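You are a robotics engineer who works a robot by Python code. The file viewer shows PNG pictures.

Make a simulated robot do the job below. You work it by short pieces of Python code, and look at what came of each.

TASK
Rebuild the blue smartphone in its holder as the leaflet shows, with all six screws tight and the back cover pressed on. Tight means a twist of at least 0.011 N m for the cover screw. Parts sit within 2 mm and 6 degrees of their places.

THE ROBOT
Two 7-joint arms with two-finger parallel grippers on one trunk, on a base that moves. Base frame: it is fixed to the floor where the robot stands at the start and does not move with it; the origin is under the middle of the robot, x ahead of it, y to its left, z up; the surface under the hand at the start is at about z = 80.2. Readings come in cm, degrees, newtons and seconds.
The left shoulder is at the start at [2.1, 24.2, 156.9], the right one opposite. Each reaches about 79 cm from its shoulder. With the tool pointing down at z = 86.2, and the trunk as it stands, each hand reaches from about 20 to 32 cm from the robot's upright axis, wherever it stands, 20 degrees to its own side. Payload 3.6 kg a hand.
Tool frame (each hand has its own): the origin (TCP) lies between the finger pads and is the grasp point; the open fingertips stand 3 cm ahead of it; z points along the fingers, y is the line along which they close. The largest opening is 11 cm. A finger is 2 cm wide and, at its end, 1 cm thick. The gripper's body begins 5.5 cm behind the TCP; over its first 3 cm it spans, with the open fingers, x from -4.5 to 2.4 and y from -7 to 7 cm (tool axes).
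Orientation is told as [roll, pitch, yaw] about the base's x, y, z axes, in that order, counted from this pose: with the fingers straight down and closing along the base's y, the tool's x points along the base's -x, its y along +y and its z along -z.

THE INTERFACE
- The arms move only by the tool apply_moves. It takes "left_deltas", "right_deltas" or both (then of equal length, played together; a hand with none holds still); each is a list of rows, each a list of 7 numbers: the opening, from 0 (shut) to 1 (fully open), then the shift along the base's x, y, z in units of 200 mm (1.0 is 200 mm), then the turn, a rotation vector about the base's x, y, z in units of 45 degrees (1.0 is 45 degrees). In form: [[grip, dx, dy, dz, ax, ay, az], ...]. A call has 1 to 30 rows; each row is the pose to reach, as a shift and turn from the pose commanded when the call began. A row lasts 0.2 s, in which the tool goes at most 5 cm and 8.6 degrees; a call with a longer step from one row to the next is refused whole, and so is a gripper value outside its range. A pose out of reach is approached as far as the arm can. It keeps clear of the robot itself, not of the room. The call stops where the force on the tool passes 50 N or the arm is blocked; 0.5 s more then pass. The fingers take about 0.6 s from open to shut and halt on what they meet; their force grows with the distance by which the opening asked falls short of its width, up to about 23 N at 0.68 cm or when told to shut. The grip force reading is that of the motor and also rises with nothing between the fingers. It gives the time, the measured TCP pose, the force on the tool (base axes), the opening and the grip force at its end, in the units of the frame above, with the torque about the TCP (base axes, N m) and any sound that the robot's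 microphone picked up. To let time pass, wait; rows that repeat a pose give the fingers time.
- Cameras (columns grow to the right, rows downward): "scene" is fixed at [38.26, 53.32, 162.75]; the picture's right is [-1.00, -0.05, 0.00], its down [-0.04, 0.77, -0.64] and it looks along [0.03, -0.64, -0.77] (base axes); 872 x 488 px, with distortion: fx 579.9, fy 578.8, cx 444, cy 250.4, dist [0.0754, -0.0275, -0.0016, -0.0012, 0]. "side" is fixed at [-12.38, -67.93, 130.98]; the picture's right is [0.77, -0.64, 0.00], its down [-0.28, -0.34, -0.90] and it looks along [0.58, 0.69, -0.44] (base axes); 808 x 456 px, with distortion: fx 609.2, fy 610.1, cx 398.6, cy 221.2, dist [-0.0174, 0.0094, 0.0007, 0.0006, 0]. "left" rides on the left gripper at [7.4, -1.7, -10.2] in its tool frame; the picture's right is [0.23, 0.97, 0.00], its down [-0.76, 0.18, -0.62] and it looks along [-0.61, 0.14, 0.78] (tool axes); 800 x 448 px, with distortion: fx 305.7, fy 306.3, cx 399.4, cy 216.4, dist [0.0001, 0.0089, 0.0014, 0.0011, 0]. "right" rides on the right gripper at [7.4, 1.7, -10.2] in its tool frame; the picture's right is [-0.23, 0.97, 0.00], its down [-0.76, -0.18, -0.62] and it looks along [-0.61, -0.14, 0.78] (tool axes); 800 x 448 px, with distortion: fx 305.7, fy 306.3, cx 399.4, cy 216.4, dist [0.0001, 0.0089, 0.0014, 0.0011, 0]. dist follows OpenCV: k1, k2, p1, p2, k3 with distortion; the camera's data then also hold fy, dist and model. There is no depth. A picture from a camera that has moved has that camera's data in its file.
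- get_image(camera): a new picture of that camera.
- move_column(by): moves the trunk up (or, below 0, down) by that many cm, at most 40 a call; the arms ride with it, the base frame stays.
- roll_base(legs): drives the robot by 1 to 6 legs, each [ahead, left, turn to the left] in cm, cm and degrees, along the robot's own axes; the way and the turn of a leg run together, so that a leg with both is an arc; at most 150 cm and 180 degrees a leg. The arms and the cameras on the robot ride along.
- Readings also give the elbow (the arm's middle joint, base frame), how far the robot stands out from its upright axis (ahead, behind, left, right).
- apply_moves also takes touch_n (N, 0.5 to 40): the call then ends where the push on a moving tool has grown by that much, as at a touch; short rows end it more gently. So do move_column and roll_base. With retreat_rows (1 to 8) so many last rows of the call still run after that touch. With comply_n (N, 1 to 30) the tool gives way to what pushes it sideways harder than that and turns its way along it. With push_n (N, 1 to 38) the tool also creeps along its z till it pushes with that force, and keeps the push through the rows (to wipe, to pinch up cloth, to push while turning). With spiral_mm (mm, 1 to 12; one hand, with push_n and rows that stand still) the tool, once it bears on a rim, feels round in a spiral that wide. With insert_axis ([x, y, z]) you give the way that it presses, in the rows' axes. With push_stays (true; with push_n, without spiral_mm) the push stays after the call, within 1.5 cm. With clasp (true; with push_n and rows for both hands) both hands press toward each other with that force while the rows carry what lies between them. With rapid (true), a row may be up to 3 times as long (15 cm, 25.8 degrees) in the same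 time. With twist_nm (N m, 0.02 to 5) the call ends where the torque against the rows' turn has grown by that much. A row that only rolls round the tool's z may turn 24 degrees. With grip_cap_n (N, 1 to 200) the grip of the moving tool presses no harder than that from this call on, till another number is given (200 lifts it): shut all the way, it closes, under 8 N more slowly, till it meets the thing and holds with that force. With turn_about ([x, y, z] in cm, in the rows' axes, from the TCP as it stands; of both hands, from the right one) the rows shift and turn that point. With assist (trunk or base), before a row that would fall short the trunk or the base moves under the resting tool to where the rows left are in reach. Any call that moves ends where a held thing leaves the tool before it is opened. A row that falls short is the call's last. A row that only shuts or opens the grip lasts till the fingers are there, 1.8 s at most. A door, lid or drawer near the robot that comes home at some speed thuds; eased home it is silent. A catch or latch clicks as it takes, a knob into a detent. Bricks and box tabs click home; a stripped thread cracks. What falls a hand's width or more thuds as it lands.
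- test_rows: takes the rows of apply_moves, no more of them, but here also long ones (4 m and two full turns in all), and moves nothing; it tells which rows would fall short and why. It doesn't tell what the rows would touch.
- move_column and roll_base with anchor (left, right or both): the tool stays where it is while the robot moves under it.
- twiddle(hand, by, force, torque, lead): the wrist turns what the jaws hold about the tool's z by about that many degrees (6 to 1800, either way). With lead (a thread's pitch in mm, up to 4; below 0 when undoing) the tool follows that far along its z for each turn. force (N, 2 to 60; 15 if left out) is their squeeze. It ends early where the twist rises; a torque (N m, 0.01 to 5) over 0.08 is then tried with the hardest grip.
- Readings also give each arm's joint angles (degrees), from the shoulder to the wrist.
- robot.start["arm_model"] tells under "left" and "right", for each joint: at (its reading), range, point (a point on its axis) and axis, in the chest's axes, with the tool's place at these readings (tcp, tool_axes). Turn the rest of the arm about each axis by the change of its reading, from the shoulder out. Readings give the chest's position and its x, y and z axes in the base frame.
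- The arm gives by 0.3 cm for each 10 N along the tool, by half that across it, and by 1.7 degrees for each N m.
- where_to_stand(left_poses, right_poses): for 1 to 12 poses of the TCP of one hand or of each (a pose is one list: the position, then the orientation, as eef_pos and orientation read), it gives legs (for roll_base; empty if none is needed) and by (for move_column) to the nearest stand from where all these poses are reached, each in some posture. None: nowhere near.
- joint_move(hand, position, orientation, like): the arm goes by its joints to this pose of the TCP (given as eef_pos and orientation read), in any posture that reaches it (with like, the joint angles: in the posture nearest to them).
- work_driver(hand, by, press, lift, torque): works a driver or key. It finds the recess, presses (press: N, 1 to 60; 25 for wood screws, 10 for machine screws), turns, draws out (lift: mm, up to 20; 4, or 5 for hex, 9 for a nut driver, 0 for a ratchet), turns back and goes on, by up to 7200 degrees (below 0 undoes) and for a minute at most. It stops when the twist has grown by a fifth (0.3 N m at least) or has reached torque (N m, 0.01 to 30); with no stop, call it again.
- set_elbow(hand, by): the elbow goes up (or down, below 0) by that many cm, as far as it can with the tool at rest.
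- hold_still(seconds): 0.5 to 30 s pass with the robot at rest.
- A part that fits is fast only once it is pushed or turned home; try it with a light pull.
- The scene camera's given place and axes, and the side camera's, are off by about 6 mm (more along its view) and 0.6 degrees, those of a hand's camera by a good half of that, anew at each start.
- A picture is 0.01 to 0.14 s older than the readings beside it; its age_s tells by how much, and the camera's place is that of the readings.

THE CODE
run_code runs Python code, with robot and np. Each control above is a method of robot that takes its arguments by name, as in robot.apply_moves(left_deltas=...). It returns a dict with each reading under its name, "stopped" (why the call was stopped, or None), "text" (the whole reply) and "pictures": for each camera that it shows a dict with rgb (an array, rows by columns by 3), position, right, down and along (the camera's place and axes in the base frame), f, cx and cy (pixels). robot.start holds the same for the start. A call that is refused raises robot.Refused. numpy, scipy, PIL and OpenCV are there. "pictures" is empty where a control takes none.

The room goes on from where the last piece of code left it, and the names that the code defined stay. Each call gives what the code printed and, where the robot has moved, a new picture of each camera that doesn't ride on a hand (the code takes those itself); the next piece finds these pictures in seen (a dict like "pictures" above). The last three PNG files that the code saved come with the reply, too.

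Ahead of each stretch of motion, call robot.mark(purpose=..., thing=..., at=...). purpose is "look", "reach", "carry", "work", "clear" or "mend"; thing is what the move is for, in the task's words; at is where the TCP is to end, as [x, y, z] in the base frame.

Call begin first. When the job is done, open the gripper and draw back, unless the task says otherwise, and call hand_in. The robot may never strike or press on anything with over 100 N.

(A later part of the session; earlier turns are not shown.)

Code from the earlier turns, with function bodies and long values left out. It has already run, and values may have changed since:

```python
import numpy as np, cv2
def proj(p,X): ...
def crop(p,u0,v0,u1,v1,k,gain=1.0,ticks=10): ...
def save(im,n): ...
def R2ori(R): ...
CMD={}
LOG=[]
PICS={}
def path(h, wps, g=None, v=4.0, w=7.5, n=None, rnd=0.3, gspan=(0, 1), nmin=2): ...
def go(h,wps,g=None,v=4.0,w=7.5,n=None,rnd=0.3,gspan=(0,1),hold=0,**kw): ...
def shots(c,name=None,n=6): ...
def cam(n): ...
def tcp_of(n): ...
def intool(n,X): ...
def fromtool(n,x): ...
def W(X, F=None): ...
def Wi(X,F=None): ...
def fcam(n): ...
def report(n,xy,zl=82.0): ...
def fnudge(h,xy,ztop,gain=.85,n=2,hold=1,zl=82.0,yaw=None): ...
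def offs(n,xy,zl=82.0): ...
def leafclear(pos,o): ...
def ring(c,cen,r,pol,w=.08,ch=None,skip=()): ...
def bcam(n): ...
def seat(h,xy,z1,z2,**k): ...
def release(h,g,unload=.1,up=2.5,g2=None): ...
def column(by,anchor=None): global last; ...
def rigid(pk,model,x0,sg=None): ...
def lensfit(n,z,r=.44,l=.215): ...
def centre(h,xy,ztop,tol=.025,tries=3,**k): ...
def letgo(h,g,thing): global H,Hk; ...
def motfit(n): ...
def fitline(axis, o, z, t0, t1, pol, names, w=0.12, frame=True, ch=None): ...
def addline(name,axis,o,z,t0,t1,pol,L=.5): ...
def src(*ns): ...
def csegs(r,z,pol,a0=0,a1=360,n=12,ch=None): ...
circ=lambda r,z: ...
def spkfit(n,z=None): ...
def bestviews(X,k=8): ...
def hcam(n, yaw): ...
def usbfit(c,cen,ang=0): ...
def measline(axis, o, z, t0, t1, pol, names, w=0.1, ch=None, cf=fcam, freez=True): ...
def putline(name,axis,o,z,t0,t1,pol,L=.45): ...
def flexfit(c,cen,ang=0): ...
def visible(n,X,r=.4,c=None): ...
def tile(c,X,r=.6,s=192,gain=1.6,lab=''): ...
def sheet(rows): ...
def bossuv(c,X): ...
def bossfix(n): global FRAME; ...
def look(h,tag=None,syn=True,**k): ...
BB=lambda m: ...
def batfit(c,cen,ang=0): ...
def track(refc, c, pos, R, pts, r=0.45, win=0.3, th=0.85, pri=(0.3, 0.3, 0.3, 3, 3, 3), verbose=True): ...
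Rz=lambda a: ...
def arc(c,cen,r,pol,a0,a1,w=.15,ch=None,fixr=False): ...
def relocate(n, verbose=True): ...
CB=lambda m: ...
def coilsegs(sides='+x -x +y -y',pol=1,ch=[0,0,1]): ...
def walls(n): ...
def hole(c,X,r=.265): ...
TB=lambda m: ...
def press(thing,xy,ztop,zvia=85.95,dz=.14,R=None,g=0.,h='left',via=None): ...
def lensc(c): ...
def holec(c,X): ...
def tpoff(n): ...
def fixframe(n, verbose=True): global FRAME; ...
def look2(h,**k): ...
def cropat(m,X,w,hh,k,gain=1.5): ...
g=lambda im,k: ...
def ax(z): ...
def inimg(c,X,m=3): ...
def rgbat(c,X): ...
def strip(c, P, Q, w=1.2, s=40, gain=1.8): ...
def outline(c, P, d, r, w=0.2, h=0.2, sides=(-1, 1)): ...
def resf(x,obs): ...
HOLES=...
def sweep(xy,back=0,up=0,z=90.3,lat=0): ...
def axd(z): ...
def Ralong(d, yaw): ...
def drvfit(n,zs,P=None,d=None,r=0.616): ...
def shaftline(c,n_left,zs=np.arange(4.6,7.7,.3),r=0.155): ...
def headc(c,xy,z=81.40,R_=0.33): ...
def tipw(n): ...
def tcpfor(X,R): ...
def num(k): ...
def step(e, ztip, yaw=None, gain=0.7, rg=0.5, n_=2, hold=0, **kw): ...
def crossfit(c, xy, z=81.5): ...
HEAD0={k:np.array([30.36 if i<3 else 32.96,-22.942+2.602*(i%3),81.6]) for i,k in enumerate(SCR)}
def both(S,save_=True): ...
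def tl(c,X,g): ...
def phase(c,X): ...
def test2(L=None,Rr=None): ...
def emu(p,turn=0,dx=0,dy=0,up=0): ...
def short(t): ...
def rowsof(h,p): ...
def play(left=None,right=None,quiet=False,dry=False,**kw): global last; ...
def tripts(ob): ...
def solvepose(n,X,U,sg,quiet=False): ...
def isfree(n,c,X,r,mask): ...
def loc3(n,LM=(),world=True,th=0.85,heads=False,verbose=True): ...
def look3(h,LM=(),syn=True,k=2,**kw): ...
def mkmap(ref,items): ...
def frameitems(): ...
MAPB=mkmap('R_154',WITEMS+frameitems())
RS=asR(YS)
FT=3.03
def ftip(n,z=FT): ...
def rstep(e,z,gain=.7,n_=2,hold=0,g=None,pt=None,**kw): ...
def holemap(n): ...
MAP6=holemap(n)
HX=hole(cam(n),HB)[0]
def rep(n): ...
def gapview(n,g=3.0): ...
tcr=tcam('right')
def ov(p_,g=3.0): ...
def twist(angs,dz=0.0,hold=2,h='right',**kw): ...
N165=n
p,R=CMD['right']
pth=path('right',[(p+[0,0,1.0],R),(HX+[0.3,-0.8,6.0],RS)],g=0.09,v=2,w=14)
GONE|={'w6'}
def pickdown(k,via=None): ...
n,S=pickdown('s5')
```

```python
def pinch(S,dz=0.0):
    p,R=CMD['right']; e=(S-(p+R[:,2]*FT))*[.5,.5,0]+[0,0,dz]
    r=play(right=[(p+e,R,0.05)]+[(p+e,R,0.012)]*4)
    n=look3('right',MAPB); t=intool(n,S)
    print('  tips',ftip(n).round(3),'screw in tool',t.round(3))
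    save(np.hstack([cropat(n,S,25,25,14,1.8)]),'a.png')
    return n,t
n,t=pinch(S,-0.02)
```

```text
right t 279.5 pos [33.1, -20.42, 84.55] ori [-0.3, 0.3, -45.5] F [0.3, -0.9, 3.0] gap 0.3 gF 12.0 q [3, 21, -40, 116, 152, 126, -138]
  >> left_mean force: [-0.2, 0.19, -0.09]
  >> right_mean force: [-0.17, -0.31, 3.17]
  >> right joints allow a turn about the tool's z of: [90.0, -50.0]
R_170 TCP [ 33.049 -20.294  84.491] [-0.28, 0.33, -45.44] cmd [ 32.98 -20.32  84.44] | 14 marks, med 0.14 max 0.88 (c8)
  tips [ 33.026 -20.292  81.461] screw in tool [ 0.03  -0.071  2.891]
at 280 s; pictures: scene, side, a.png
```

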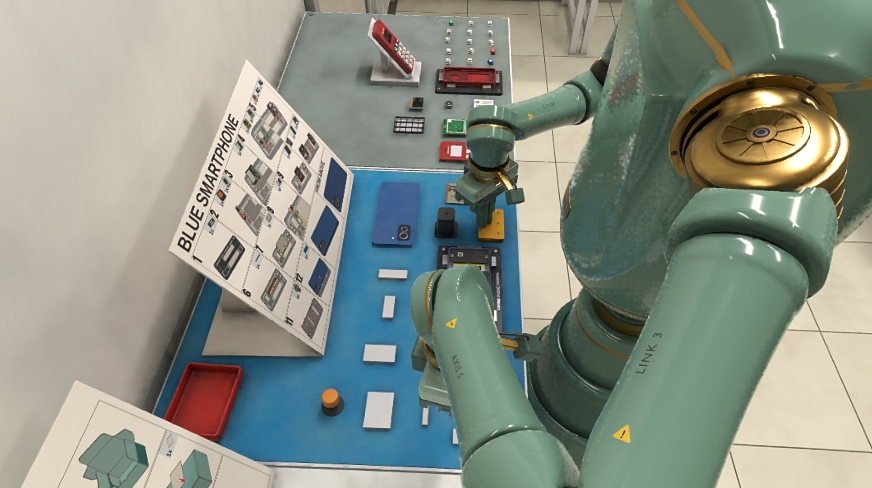

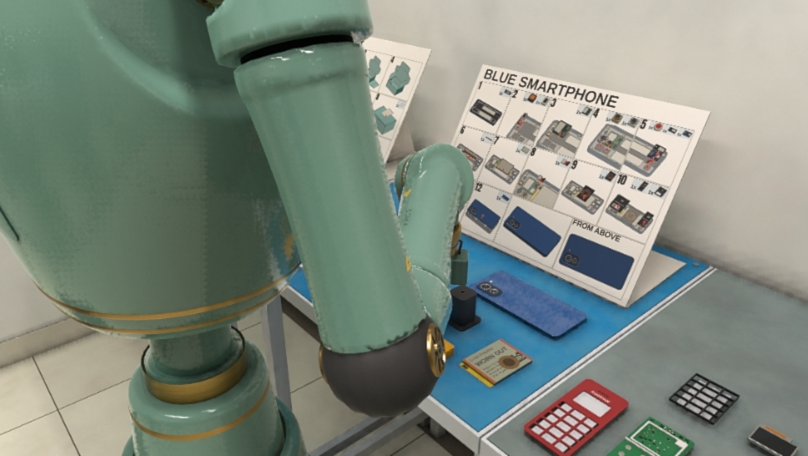

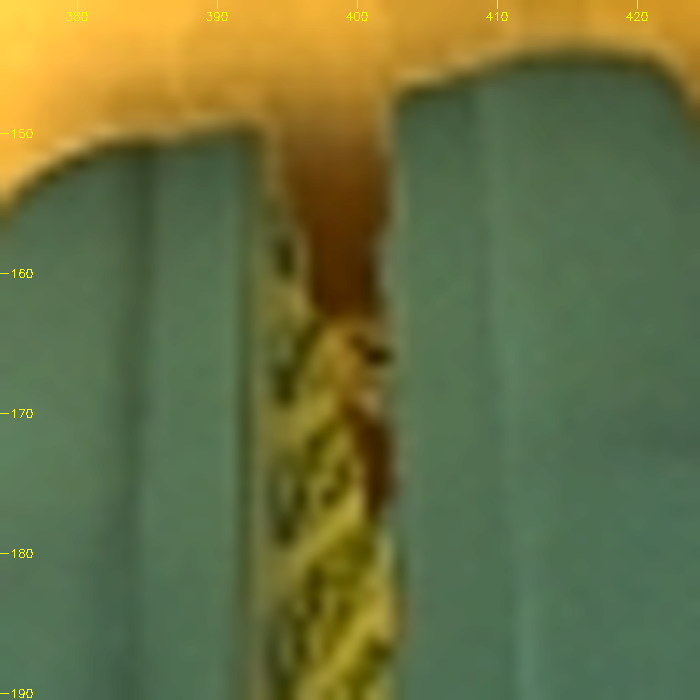

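```python
robot.mark(purpose='mend',thing='deeper, lighter hold on the second screw',at=(S+[0,0,2.8]).round(2).tolist())
p,R=CMD['right']
r=play(right=[(p,R,0.065)]+[(p+[-.02,-.01,-.02],R,0.065)]*2)
n=look3('right',MAPB); t=intool(n,S); print('  tips',ftip(n).round(3),'screw in tool',t.round(3))
save(cropat(n,S,25,25,14,1.8),'a.png')
```

```text
right t 280.5 pos [32.89, -20.29, 84.45] ori [-0.3, 0.3, -45.5] F [-0.6, -0.5, 0.1] gap 0.76 gF 0.3 q [3, 21, -41, 116, 152, 126, -138]
  >> right joints allow a turn about the tool's z of: [90.0, -50.0]
R_171 TCP [ 32.958 -20.286  84.427] [-0.32, 0.29, -45.45] cmd [ 33.03 -20.3   84.47] | 14 marks, med 0.14 max 0.89 (c8)
  tips [ 32.936 -20.287  81.397] screw in tool [-0.036 -0.011  2.827]
at 281 s; pictures: scene, side, a.png
```

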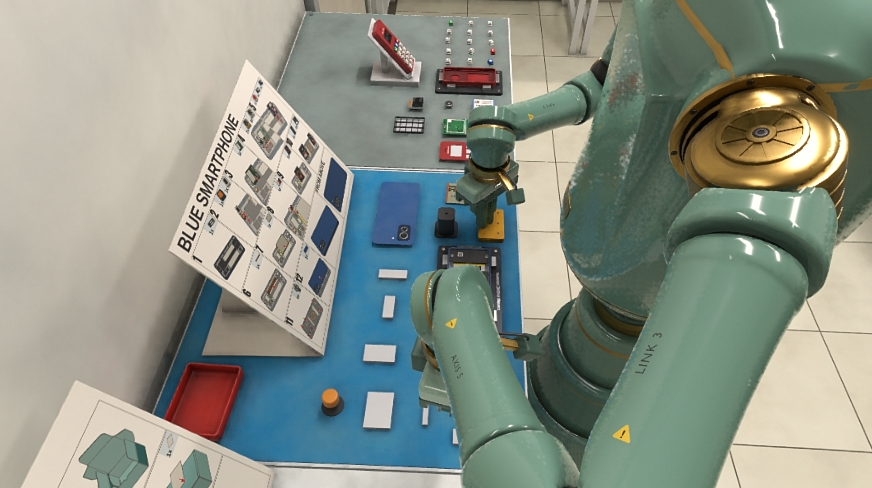

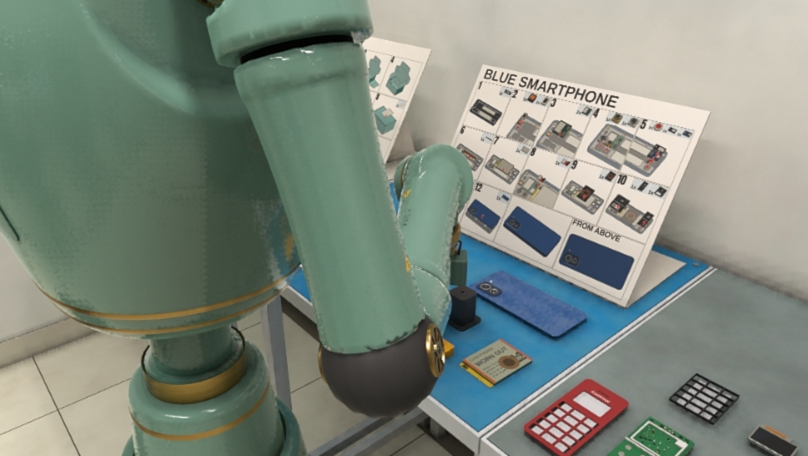

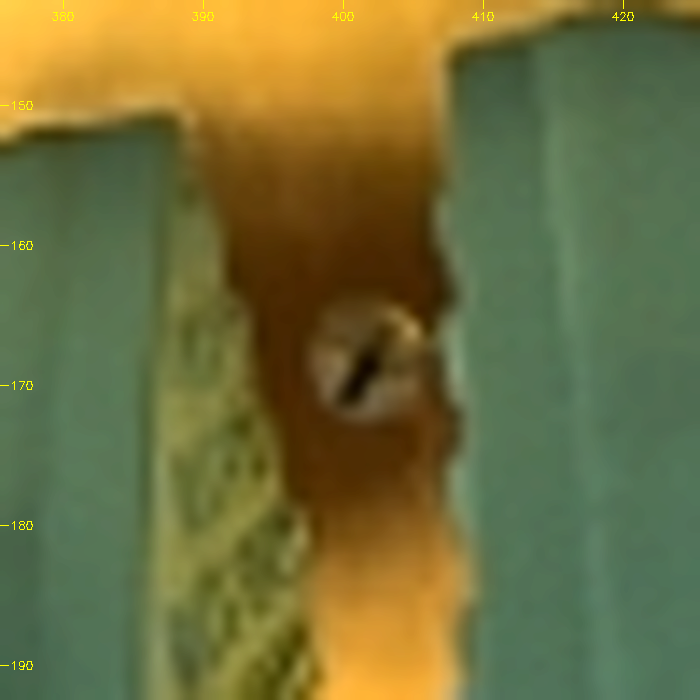

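```python
GP=0.022
def pinch(S,dz=0.0,k=0.0):
    p,R=CMD['right']; e=(S-(p+R[:,2]*FT))*[k,k,0]+[0,0,dz]
    r=play(right=[(p+e,R,GP)]*5,grip_cap_n=6)
    n=look3('right',MAPB); t=intool(n,S)
    print('  tips',ftip(n).round(3),'screw in tool',t.round(3))
    save(np.hstack([cropat(n,S,25,25,14,1.8)]),'a.png')
    return n,t
n,t=pinch(S,-0.01)
```

```text
right t 281.7 pos [32.88, -20.33, 84.45] ori [-0.3, 0.3, -45.5] F [-0.5, 1.9, 0.3] gap 0.33 gF 8.9 q [3, 21, -40, 116, 152, 126, -138]
  >> left_mean force: [-0.15, -0.19, -0.68]
  >> right_mean force: [-1.0, 1.61, 0.88]
  >> right joints allow a turn about the tool's z of: [90.0, -50.0]
R_172 TCP [ 32.951 -20.33   84.424] [-0.26, 0.35, -45.44] cmd [ 32.96 -20.29  84.42] | 14 marks, med 0.20 max 0.93 (c8)
  tips [ 32.929 -20.327  81.394] screw in tool [-0.012  0.022  2.824]
at 282 s; pictures: scene, side, a.png
```

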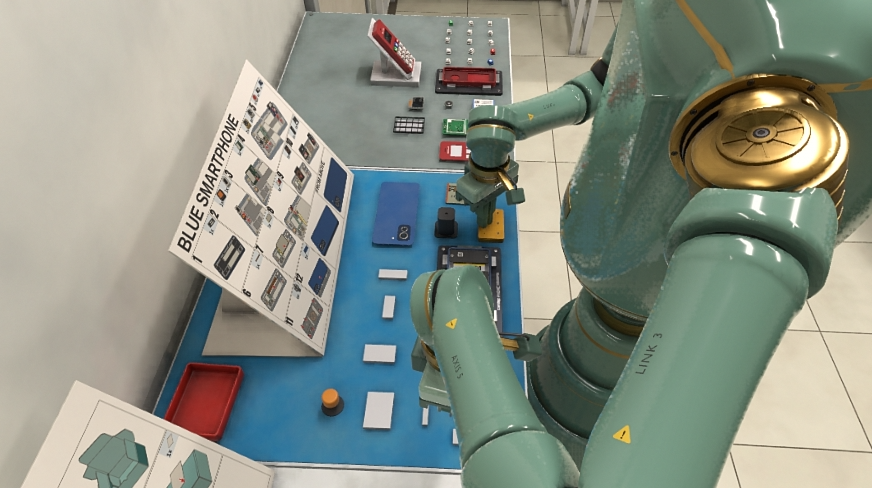

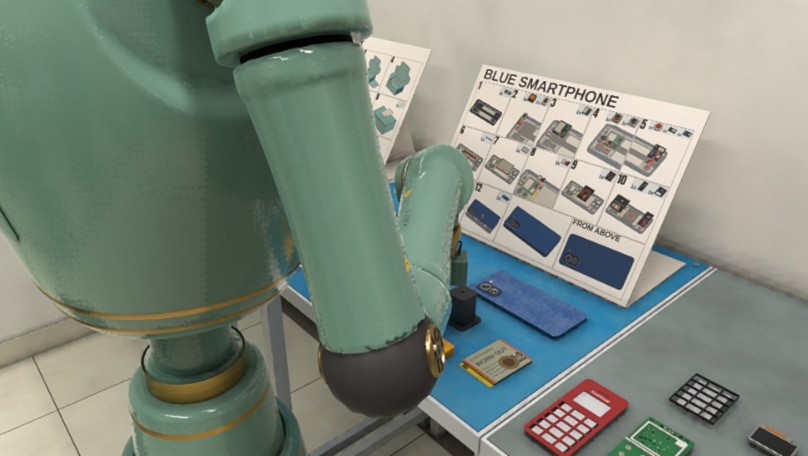

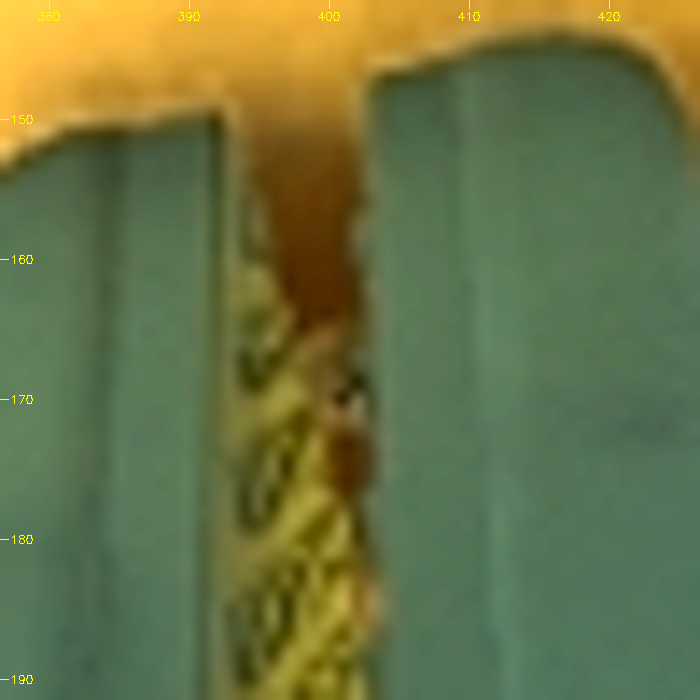

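```python
def carry(k,via=None,dxy=(0,0)):
    global HX,MAPH
    HB=W(np.r_[HOLES[k],82.43])
    robot.mark(purpose='carry',thing='screw to its hole',at=(HB+[0,0,3.2]).round(2).tolist())
    p,R=CMD['right']; d=(HB-p)*[1,1,0]; d/=np.linalg.norm(d)
    r=go('right',[(p+[0,0,1.1],R),(p+d*1.8+[0,0,3.3],RS),(HB+[0,0,FT+3.0],RS)],v=2.4,rnd=.25)
    n=look3('right',{**MAPB,**MAP6},k=16)
    HX,rr,rms=hole(cam(n),HB); print('  hole',HX.round(3),round(rr,3),round(rms,3),'frame coords',Wi(HX).round(3))
    GONE.add('w'+k[1]); MAPH=holemap(n); print('  marks',len(MAPH))
    shankview(n); return n
def shankview(n,g=3.0):
    p_=PICS[n]; a=crop(p_,392,152,410,176,32,g,2); b=a.copy()
    for z,col in((2.83,(255,0,0)),(3.33,(0,255,0))):
        rr=.19 if z<3 else .09
        P=np.array([[rr*np.cos(t),rr*np.sin(t),z] for t in np.linspace(0,2*np.pi,24,endpoint=False)])
        for u,v in proj(tcr,P): cv2.circle(b,(int((u-392+.5)*32),int((v-152+.5)*32)),2,col,-1)
    save(np.hstack([a,b,crop(PICS['R_160'],392,152,404,176,32,3.0,2)]),'a.png')
n=carry('h5')
```

```text
right t 283.7 pos [38.83, -11.28, 88.38] ori [-0.1, -0.1, -45.0] F [0.1, -0.6, -0.1] gap 0.33 gF 9.6 q [20, 9, -51, 105, 146, 138, -138]
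  >> right joints allow a turn about the tool's z of: [70.0, -50.0]
R_173 TCP [ 38.841 -11.251  88.366] [-0.02, -0.07, -44.99] cmd [ 38.79 -11.25  88.46] | 16 marks, med 0.45 max 1.33 (mc11)
  hole [ 38.807 -11.232  82.43 ] 0.263 0.008 frame coords [ 38.777 -11.225  82.43 ]
  marks 17
at 284 s; pictures: scene, side, a.png
```

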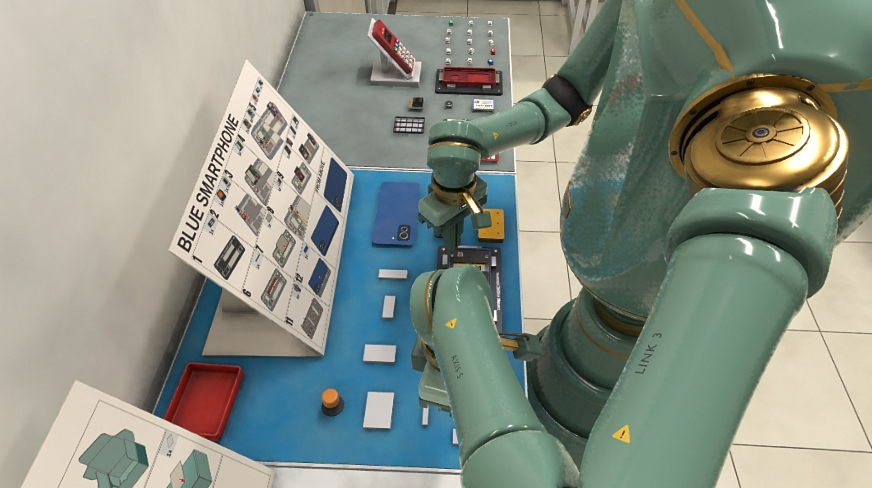

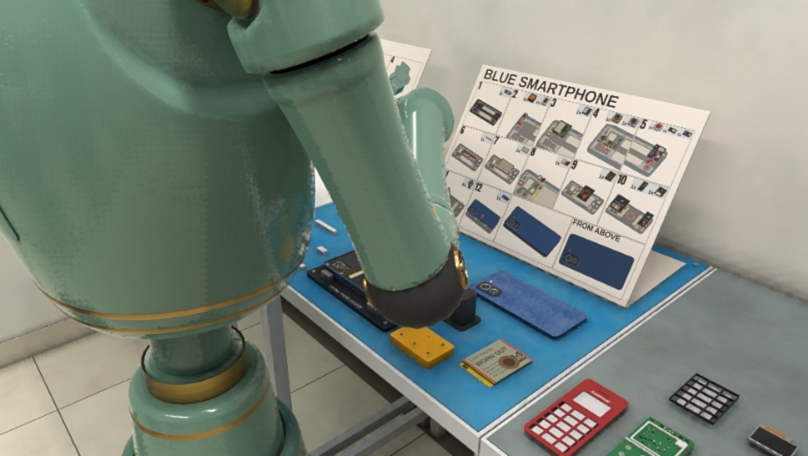

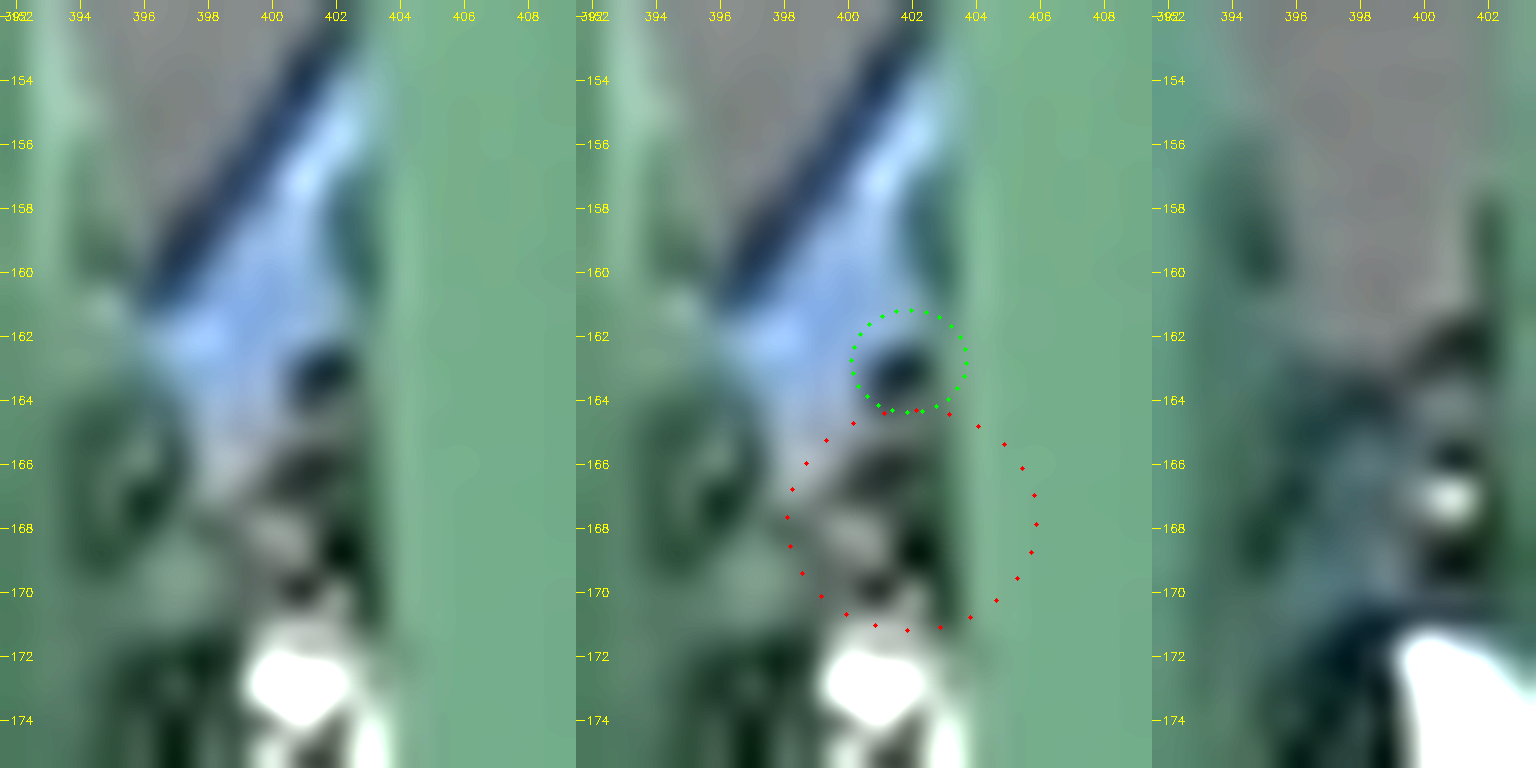

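```python
ST=np.array([-0.045,0.005,3.33])
def approach(n):
    r=rstep(HX-fromtool(n,ST),82.70,gain=.7,n_=5,pt=ST)
    n=look3('right',MAPH,world=False); e=rep(n)
    for it in range(3):
        z=fromtool(n,ST)[2]
        if np.linalg.norm(e[:2])<.022 and z<82.64: break
        r=rstep(e,z+(82.55-z)*.8,gain=.6,n_=2,pt=ST,quiet=True)
        n=look3('right',MAPH,world=False); e=rep(n)
    PICS[n]['rgb']=shots('right','tmp',12)['rgb']; gapview(n)
    return n,e
n,e=approach(n)
```

```text
right t 285.0 pos [38.86, -11.22, 86.16] ori [0.0, -0.1, -45.0] F [-0.1, -0.5, -1.1] gap 0.33 gF 9.0 q [17, 7, -49, 102, 147, 132, -137]
  >> right joints allow a turn about the tool's z of: [50.0, -50.0]
R_174 TCP [ 38.758 -11.091  86.129] [0.01, -0.02, -45.0] cmd [ 38.79 -11.22  86.03] | 16 marks, med 0.10 max 0.36 (baty2)
screw tip [ 38.795 -11.12   82.799] e [ 0.012 -0.112] fingertips z 83.099
R_175 TCP [ 38.779 -11.168  86.009] [0.09, -0.1, -44.97] cmd [ 38.77 -11.16  85.93] | 16 marks, med 0.10 max 0.34 (mc8)
screw tip [ 38.822 -11.197  82.679] e [-0.015 -0.035] fingertips z 82.979
R_176 TCP [ 38.802 -11.173  85.852] [0.04, -0.06, -44.97] cmd [ 38.77 -11.19  85.91] | 16 marks, med 0.10 max 0.37 (y2)
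screw tip [ 38.842 -11.202  82.522] e [-0.034 -0.03 ] fingertips z 82.822
R_177 TCP [ 38.726 -11.255  85.819] [0.03, -0.1, -44.99] cmd [ 38.78 -11.19  85.87] | 16 marks, med 0.15 max 0.33 (mc8)
screw tip [ 38.767 -11.286  82.489] e [0.041 0.055] fingertips z 82.789
at 287 s; pictures: scene, side, a.png
```

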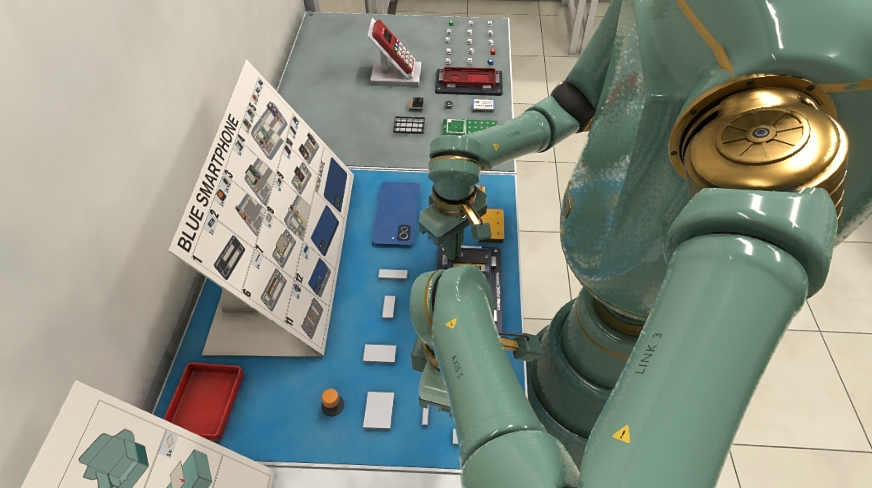

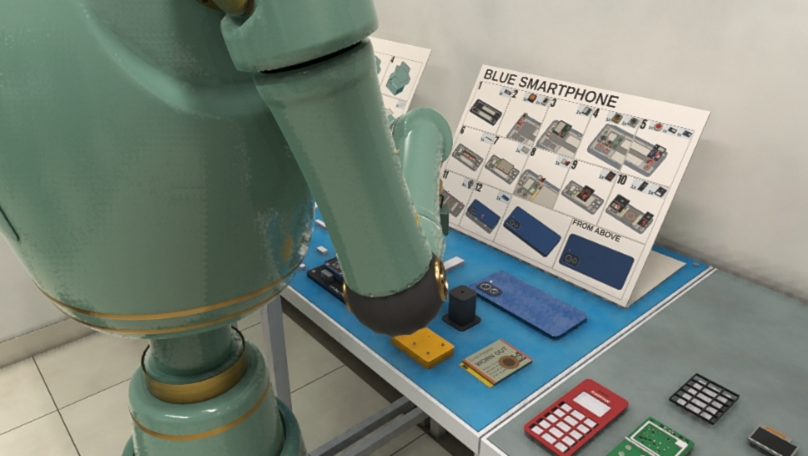

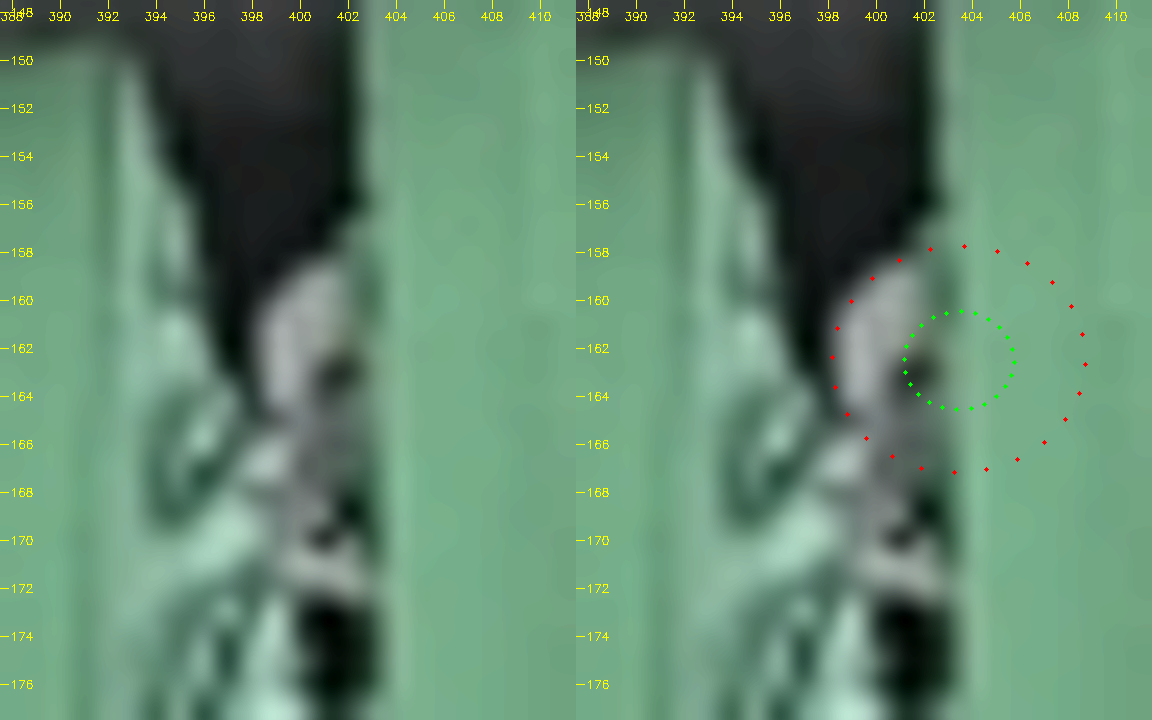

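```python
import re
def tof(text): return float(re.search(r'time_s: ([\d.]+)',text).group(1))
def cumcmd(h,t0,t1):
    out=[]; c=np.zeros(3)
    for a,kw,tx in LOG:
        t=tof(tx)
        if t0<t<=t1 and h+'_deltas' in a:
            rw=np.array(a[h+'_deltas']); d=rw[-1,1:4]*20; c=c+d
            prev=np.vstack([np.zeros(3),rw[:,1:4]*20]); st=np.diff(prev,axis=0)
            out.append((t,c.copy(),d,len(rw),st,tx))
    return out
print(PICS['R_177'].keys())
cc=cumcmd('right',259,999); names=['R_%d'%i for i in range(155,178)]
print(len(cc),len(names))
for (t,c,d,nr,st,tx),b in zip(cc,names):
    p,R=tcp_of(b); res=p-c-np.array([32.7,-19.5,88.41])
    F=re.search(r'right_force: (\[.*?\])',tx).group(1)
    print(b,t,'step',d.round(3),nr,'res',res.round(3),'ori',np.round(R2ori(R),2)[:2],F)
```

```text
dict_keys(['position', 'right', 'down', 'along', 'f', 'cx', 'cy', 'fy', 'dist', 'model', 'age_s', 'rgb', 'eef', 'cmd', 'gap', 'posall', 'hand'])
23 23
R_155 260.0 step [ 0.306  1.745 -3.481] 5 res [-0.224  0.023 -0.013] ori [ 0.06 -0.12] [-0.2, 0.2, -0.4]
R_156 260.8 step [ 0.13  -0.017 -0.426] 2 res [-0.112  0.    -0.01 ] ori [ 0.02 -0.06] [0.6, -0.2, -0.1]
R_157 261.9 step [-0.038  0.009  0.   ] 5 res [-0.107 -0.013  0.063] ori [-0.04 -0.09] [-0.8, -1.1, 2.0]
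R_158 263.1 step [-0.021  0.013 -0.1  ] 3 res [-0.098  0.061  0.022] ori [-0.1  -0.04] [0.3, -0.1, 0.2]
R_159 264.2 step [-0.011 -0.019  0.   ] 4 res [-0.083  0.058  0.024] ori [-0.16  0.01] [-0.8, -0.4, 1.4]
R_160 266.2 step [-0.391  6.493  4.032] 8 res [-0.041 -0.056  0.01 ] ori [0.03 0.05] [0.0, 0.3, 0.4]
R_161 267.3 step [-0.004  0.054 -2.386] 5 res [-0.022  0.043  0.041] ori [0.03 0.08] [-0.6, -0.2, -0.1]
R_162 267.9 step [-0.011 -0.046 -0.251] 2 res [-0.036  0.036  0.092] ori [0.07 0.01] [-0.1, -0.5, 0.4]
R_163 269.2 step [ 0.001 -0.014 -0.322] 6 res [-0.04   0.025  0.253] ori [ 0.21 -0.05] [0.4, -0.2, 4.9]
R_164 271.1 step [0. 0. 0.] 9 res [-0.018  0.018  0.188] ori [-0.12 -0.04] [-0.7, -2.2, 7.8]
R_165 272.4 step [0.   0.   0.28] 6 res [-0.09   0.038  0.005] ori [-0.18 -0.14] [0.1, 0.3, 0.2]
R_166 274.9 step [ 0.357 -0.807  2.667] 10 res [-0.113 -0.046 -0.045] ori [ 0.47 -0.11] [-0.2, -0.6, -0.2]
R_167 276.7 step [ 0.051 -8.206 -3.47 ] 7 res [-0.13  -0.028 -0.037] ori [-0.18  0.24] [0.1, -0.3, -0.1]
R_168 277.4 step [ 0.021  0.    -0.468] 2 res [-0.109 -0.032  0.011] ori [-0.19  0.23] [-0.2, -0.1, -0.3]
R_169 278.0 step [-0.005  0.003 -0.041] 2 res [-0.089 -0.025  0.016] ori [-0.19  0.23] [0.6, 0.6, -0.8]
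R_170 279.5 step [-0.012 -0.002 -0.02 ] 5 res [-0.023 -0.     0.064] ori [-0.28  0.33] [0.3, -0.9, 3.0]
R_171 280.5 step [-0.02 -0.01 -0.02] 3 res [-0.093  0.018  0.02 ] ori [-0.32  0.29] [-0.6, -0.5, 0.1]
R_172 281.7 step [ 0.    0.   -0.01] 5 res [-0.1   -0.026  0.028] ori [-0.26  0.35] [-0.5, 1.9, 0.3]
R_173 283.7 step [5.839 9.083 4.036] 8 res [-0.05  -0.03  -0.066] ori [-0.02 -0.07] [0.1, -0.6, -0.1]
R_174 285.0 step [-0.049  0.036 -2.336] 5 res [-0.083  0.094  0.033] ori [ 0.01 -0.02] [-0.1, -0.5, -1.1]
R_175 285.6 step [ 0.007 -0.067 -0.199] 2 res [-0.069  0.084  0.112] ori [ 0.09 -0.1 ] [0.1, -0.4, 0.3]
R_176 286.1 step [-0.009 -0.021 -0.103] 2 res [-0.038  0.1    0.059] ori [ 0.04 -0.06] [-0.2, 0.5, 0.3]
R_177 286.6 step [-0.02  -0.018  0.022] 2 res [-0.093  0.036  0.003] ori [ 0.03 -0.1 ] [0.2, 0.5, 0.1]
at 287 s; pictures: none, as the robot has not moved
```

```python
p,R=CMD['right']
r=play(right=[(p+[0,0,z],R,GP) for z in(.15,.28,.28,.18,.07,-.0)])
n=look3('right',MAPH,world=False,k=10); e=rep(n); gapview(n)
```

```text
right t 288.2 pos [38.77, -11.39, 85.71] ori [0.0, -0.1, -45.0] F [0.2, -1.2, -0.4] gap 0.33 gF 8.6 q [16, 7, -48, 101, 147, 131, -137]
  >> right joints allow a turn about the tool's z of: [50.0, -50.0]
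R_178 TCP [ 38.779 -11.31   85.828] [0.04, -0.07, -44.97] cmd [ 38.73 -11.26  85.82] | 16 marks, med 0.13 max 0.35 (y2)
screw tip [ 38.819 -11.339  82.498] e [-0.011  0.108] fingertips z 82.798
at 288 s; pictures: scene, side, a.png
```

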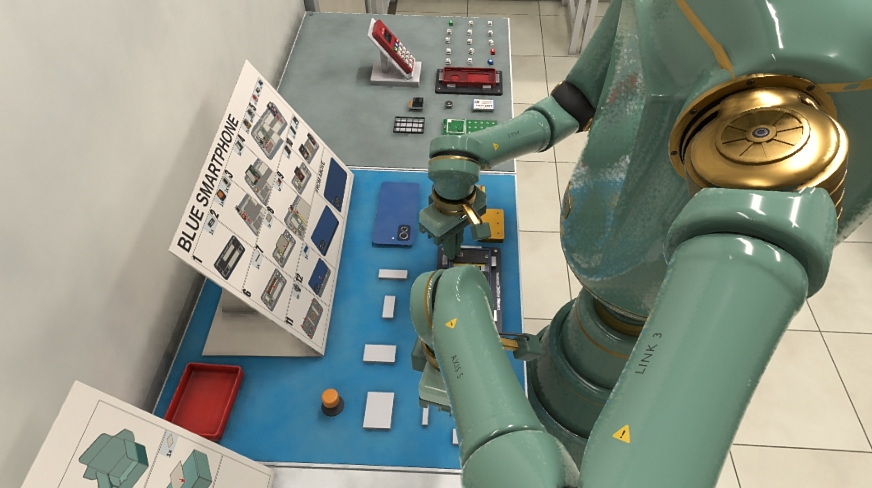

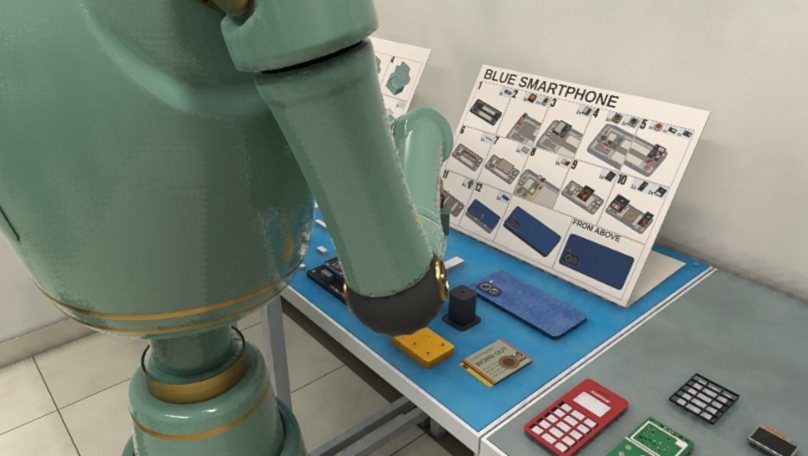

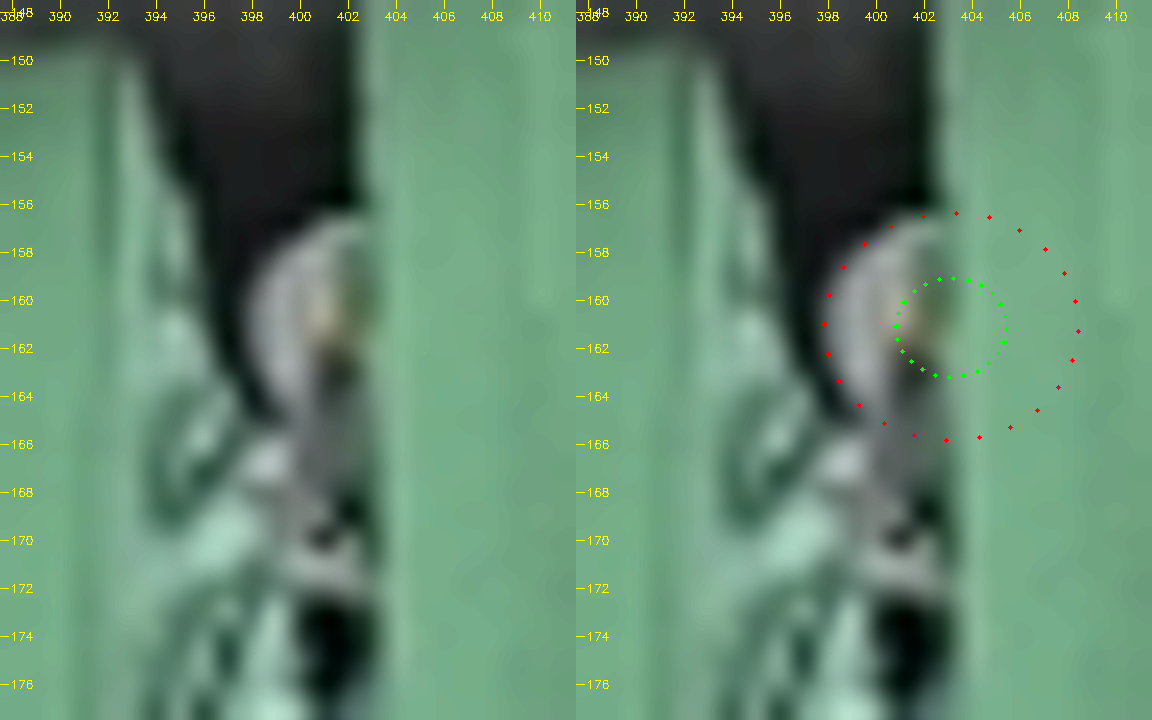

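```python
def creep(n,e,tol=0.018,zt=82.485,N=4,gain=.7):
    for it in range(N):
        z=fromtool(n,ST)[2]
        if np.linalg.norm(e[:2])<tol: break
        r=rstep(e,z+np.clip((zt-z)*.6,-.1,.02),gain=gain,n_=2,pt=ST,quiet=True)
        n=look3('right',MAPH,world=False,verbose=False); e=rep(n); print('     F',r['right_force'])
    PICS[n]['rgb']=shots('right','tmp',12)['rgb']; gapview(n)
    return n,e
n,e=creep(n,e,N=2)
```

```text
screw tip [ 38.818 -11.33   82.505] e [-0.01   0.098] fingertips z 82.805
     F [0.1, 0.1, -0.4]
screw tip [ 38.737 -11.224  82.475] e [ 0.07  -0.008] fingertips z 82.775
     F [-0.4, 0.2, -1.9]
at 289 s; pictures: scene, side, a.png
```

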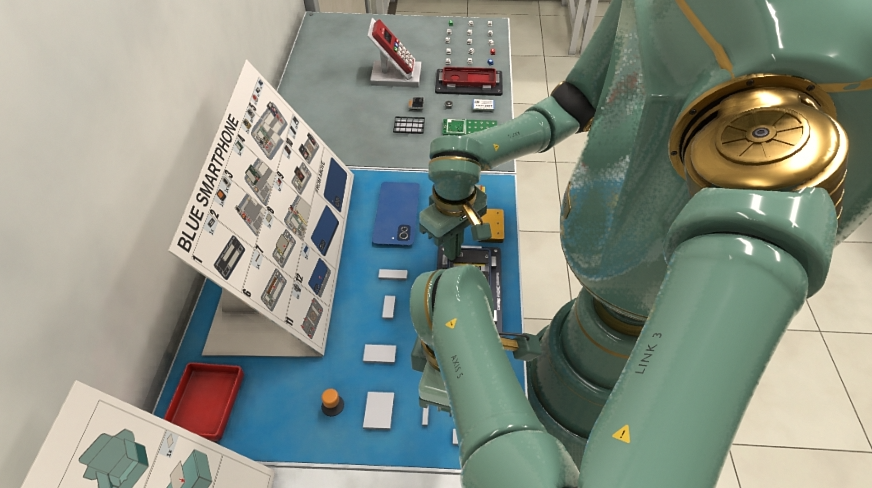

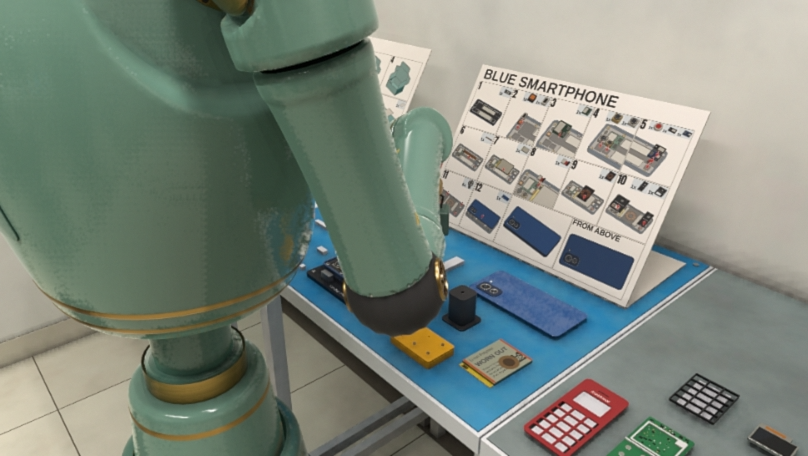

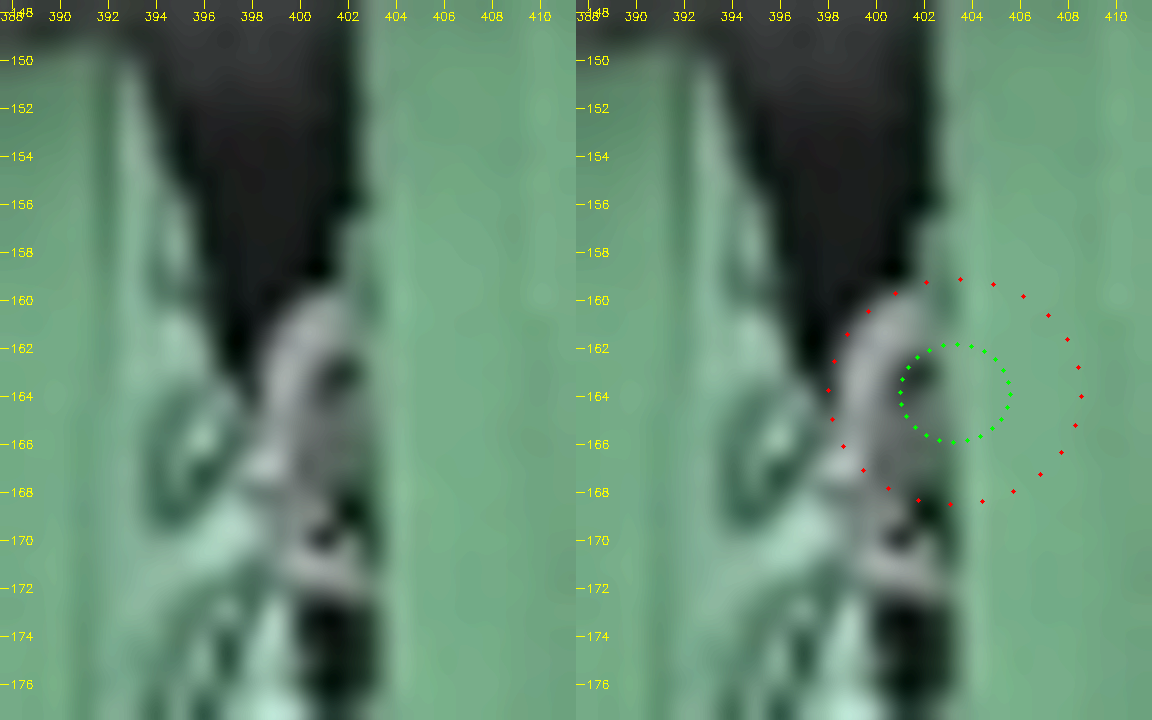

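```python
robot.mark(purpose='work',thing='set the screw into its hole',at=(HX+[0,0,3.2]).round(2).tolist())
def status(r=None):
    global n,e
    n=look3('right',MAPH,world=False,verbose=False,k=10); e=rep(n); gapview(n)
    if r is not None: print('     mean F',r.get('right_mean force'),'gap',r['right_finger_gap'])
    return e
r=rstep(e,82.375,gain=.7,n_=3,pt=ST,hold=3,quiet=True); e=status(r)
```

```text
screw tip [ 38.785 -11.209  82.406] e [ 0.023 -0.023] fingertips z 82.706
     mean F [-0.43, -0.32, 0.0] gap 0.33
at 291 s; pictures: scene, side, a.png
```

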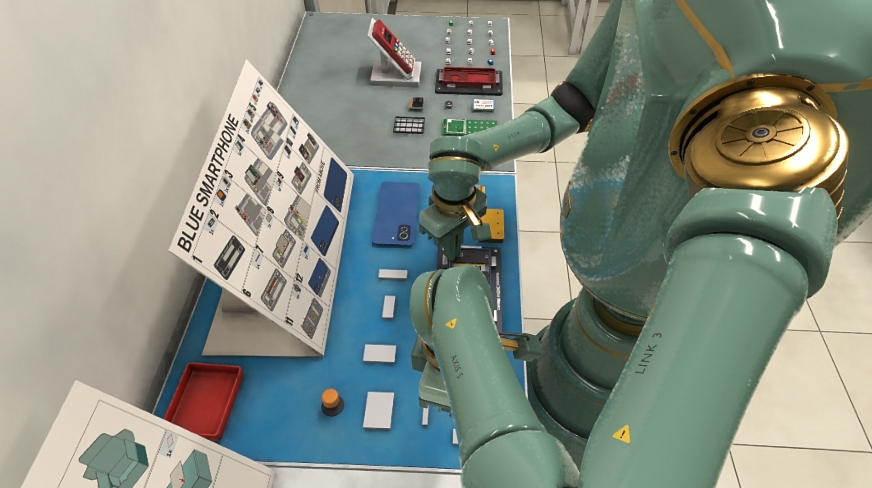

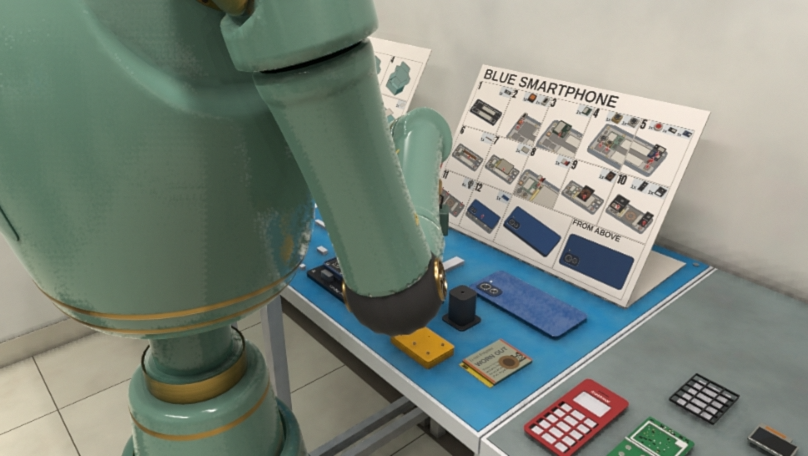

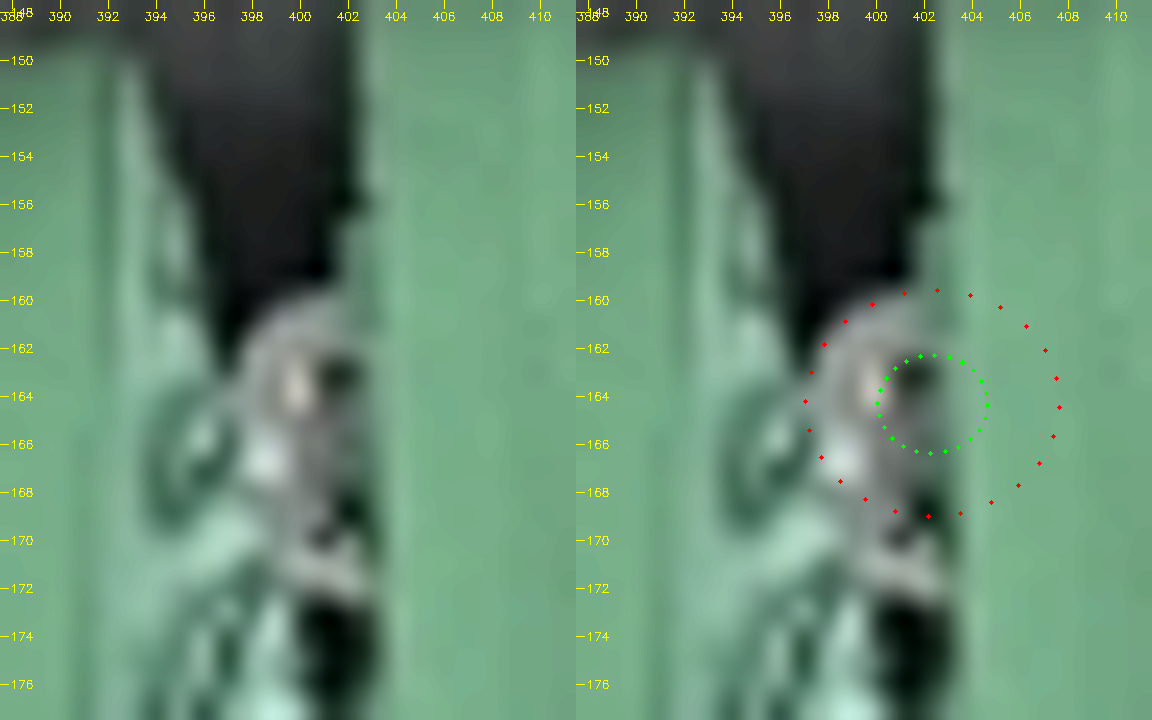

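```python
r=rstep(e,82.32,gain=.4,n_=2,pt=ST,hold=3,quiet=True); e=status(r)
```

```text
screw tip [ 38.767 -11.195  82.361] e [ 0.041 -0.037] fingertips z 82.661
     mean F [0.1, -0.46, 0.81] gap 0.33
at 292 s; pictures: scene, side, a.png
```

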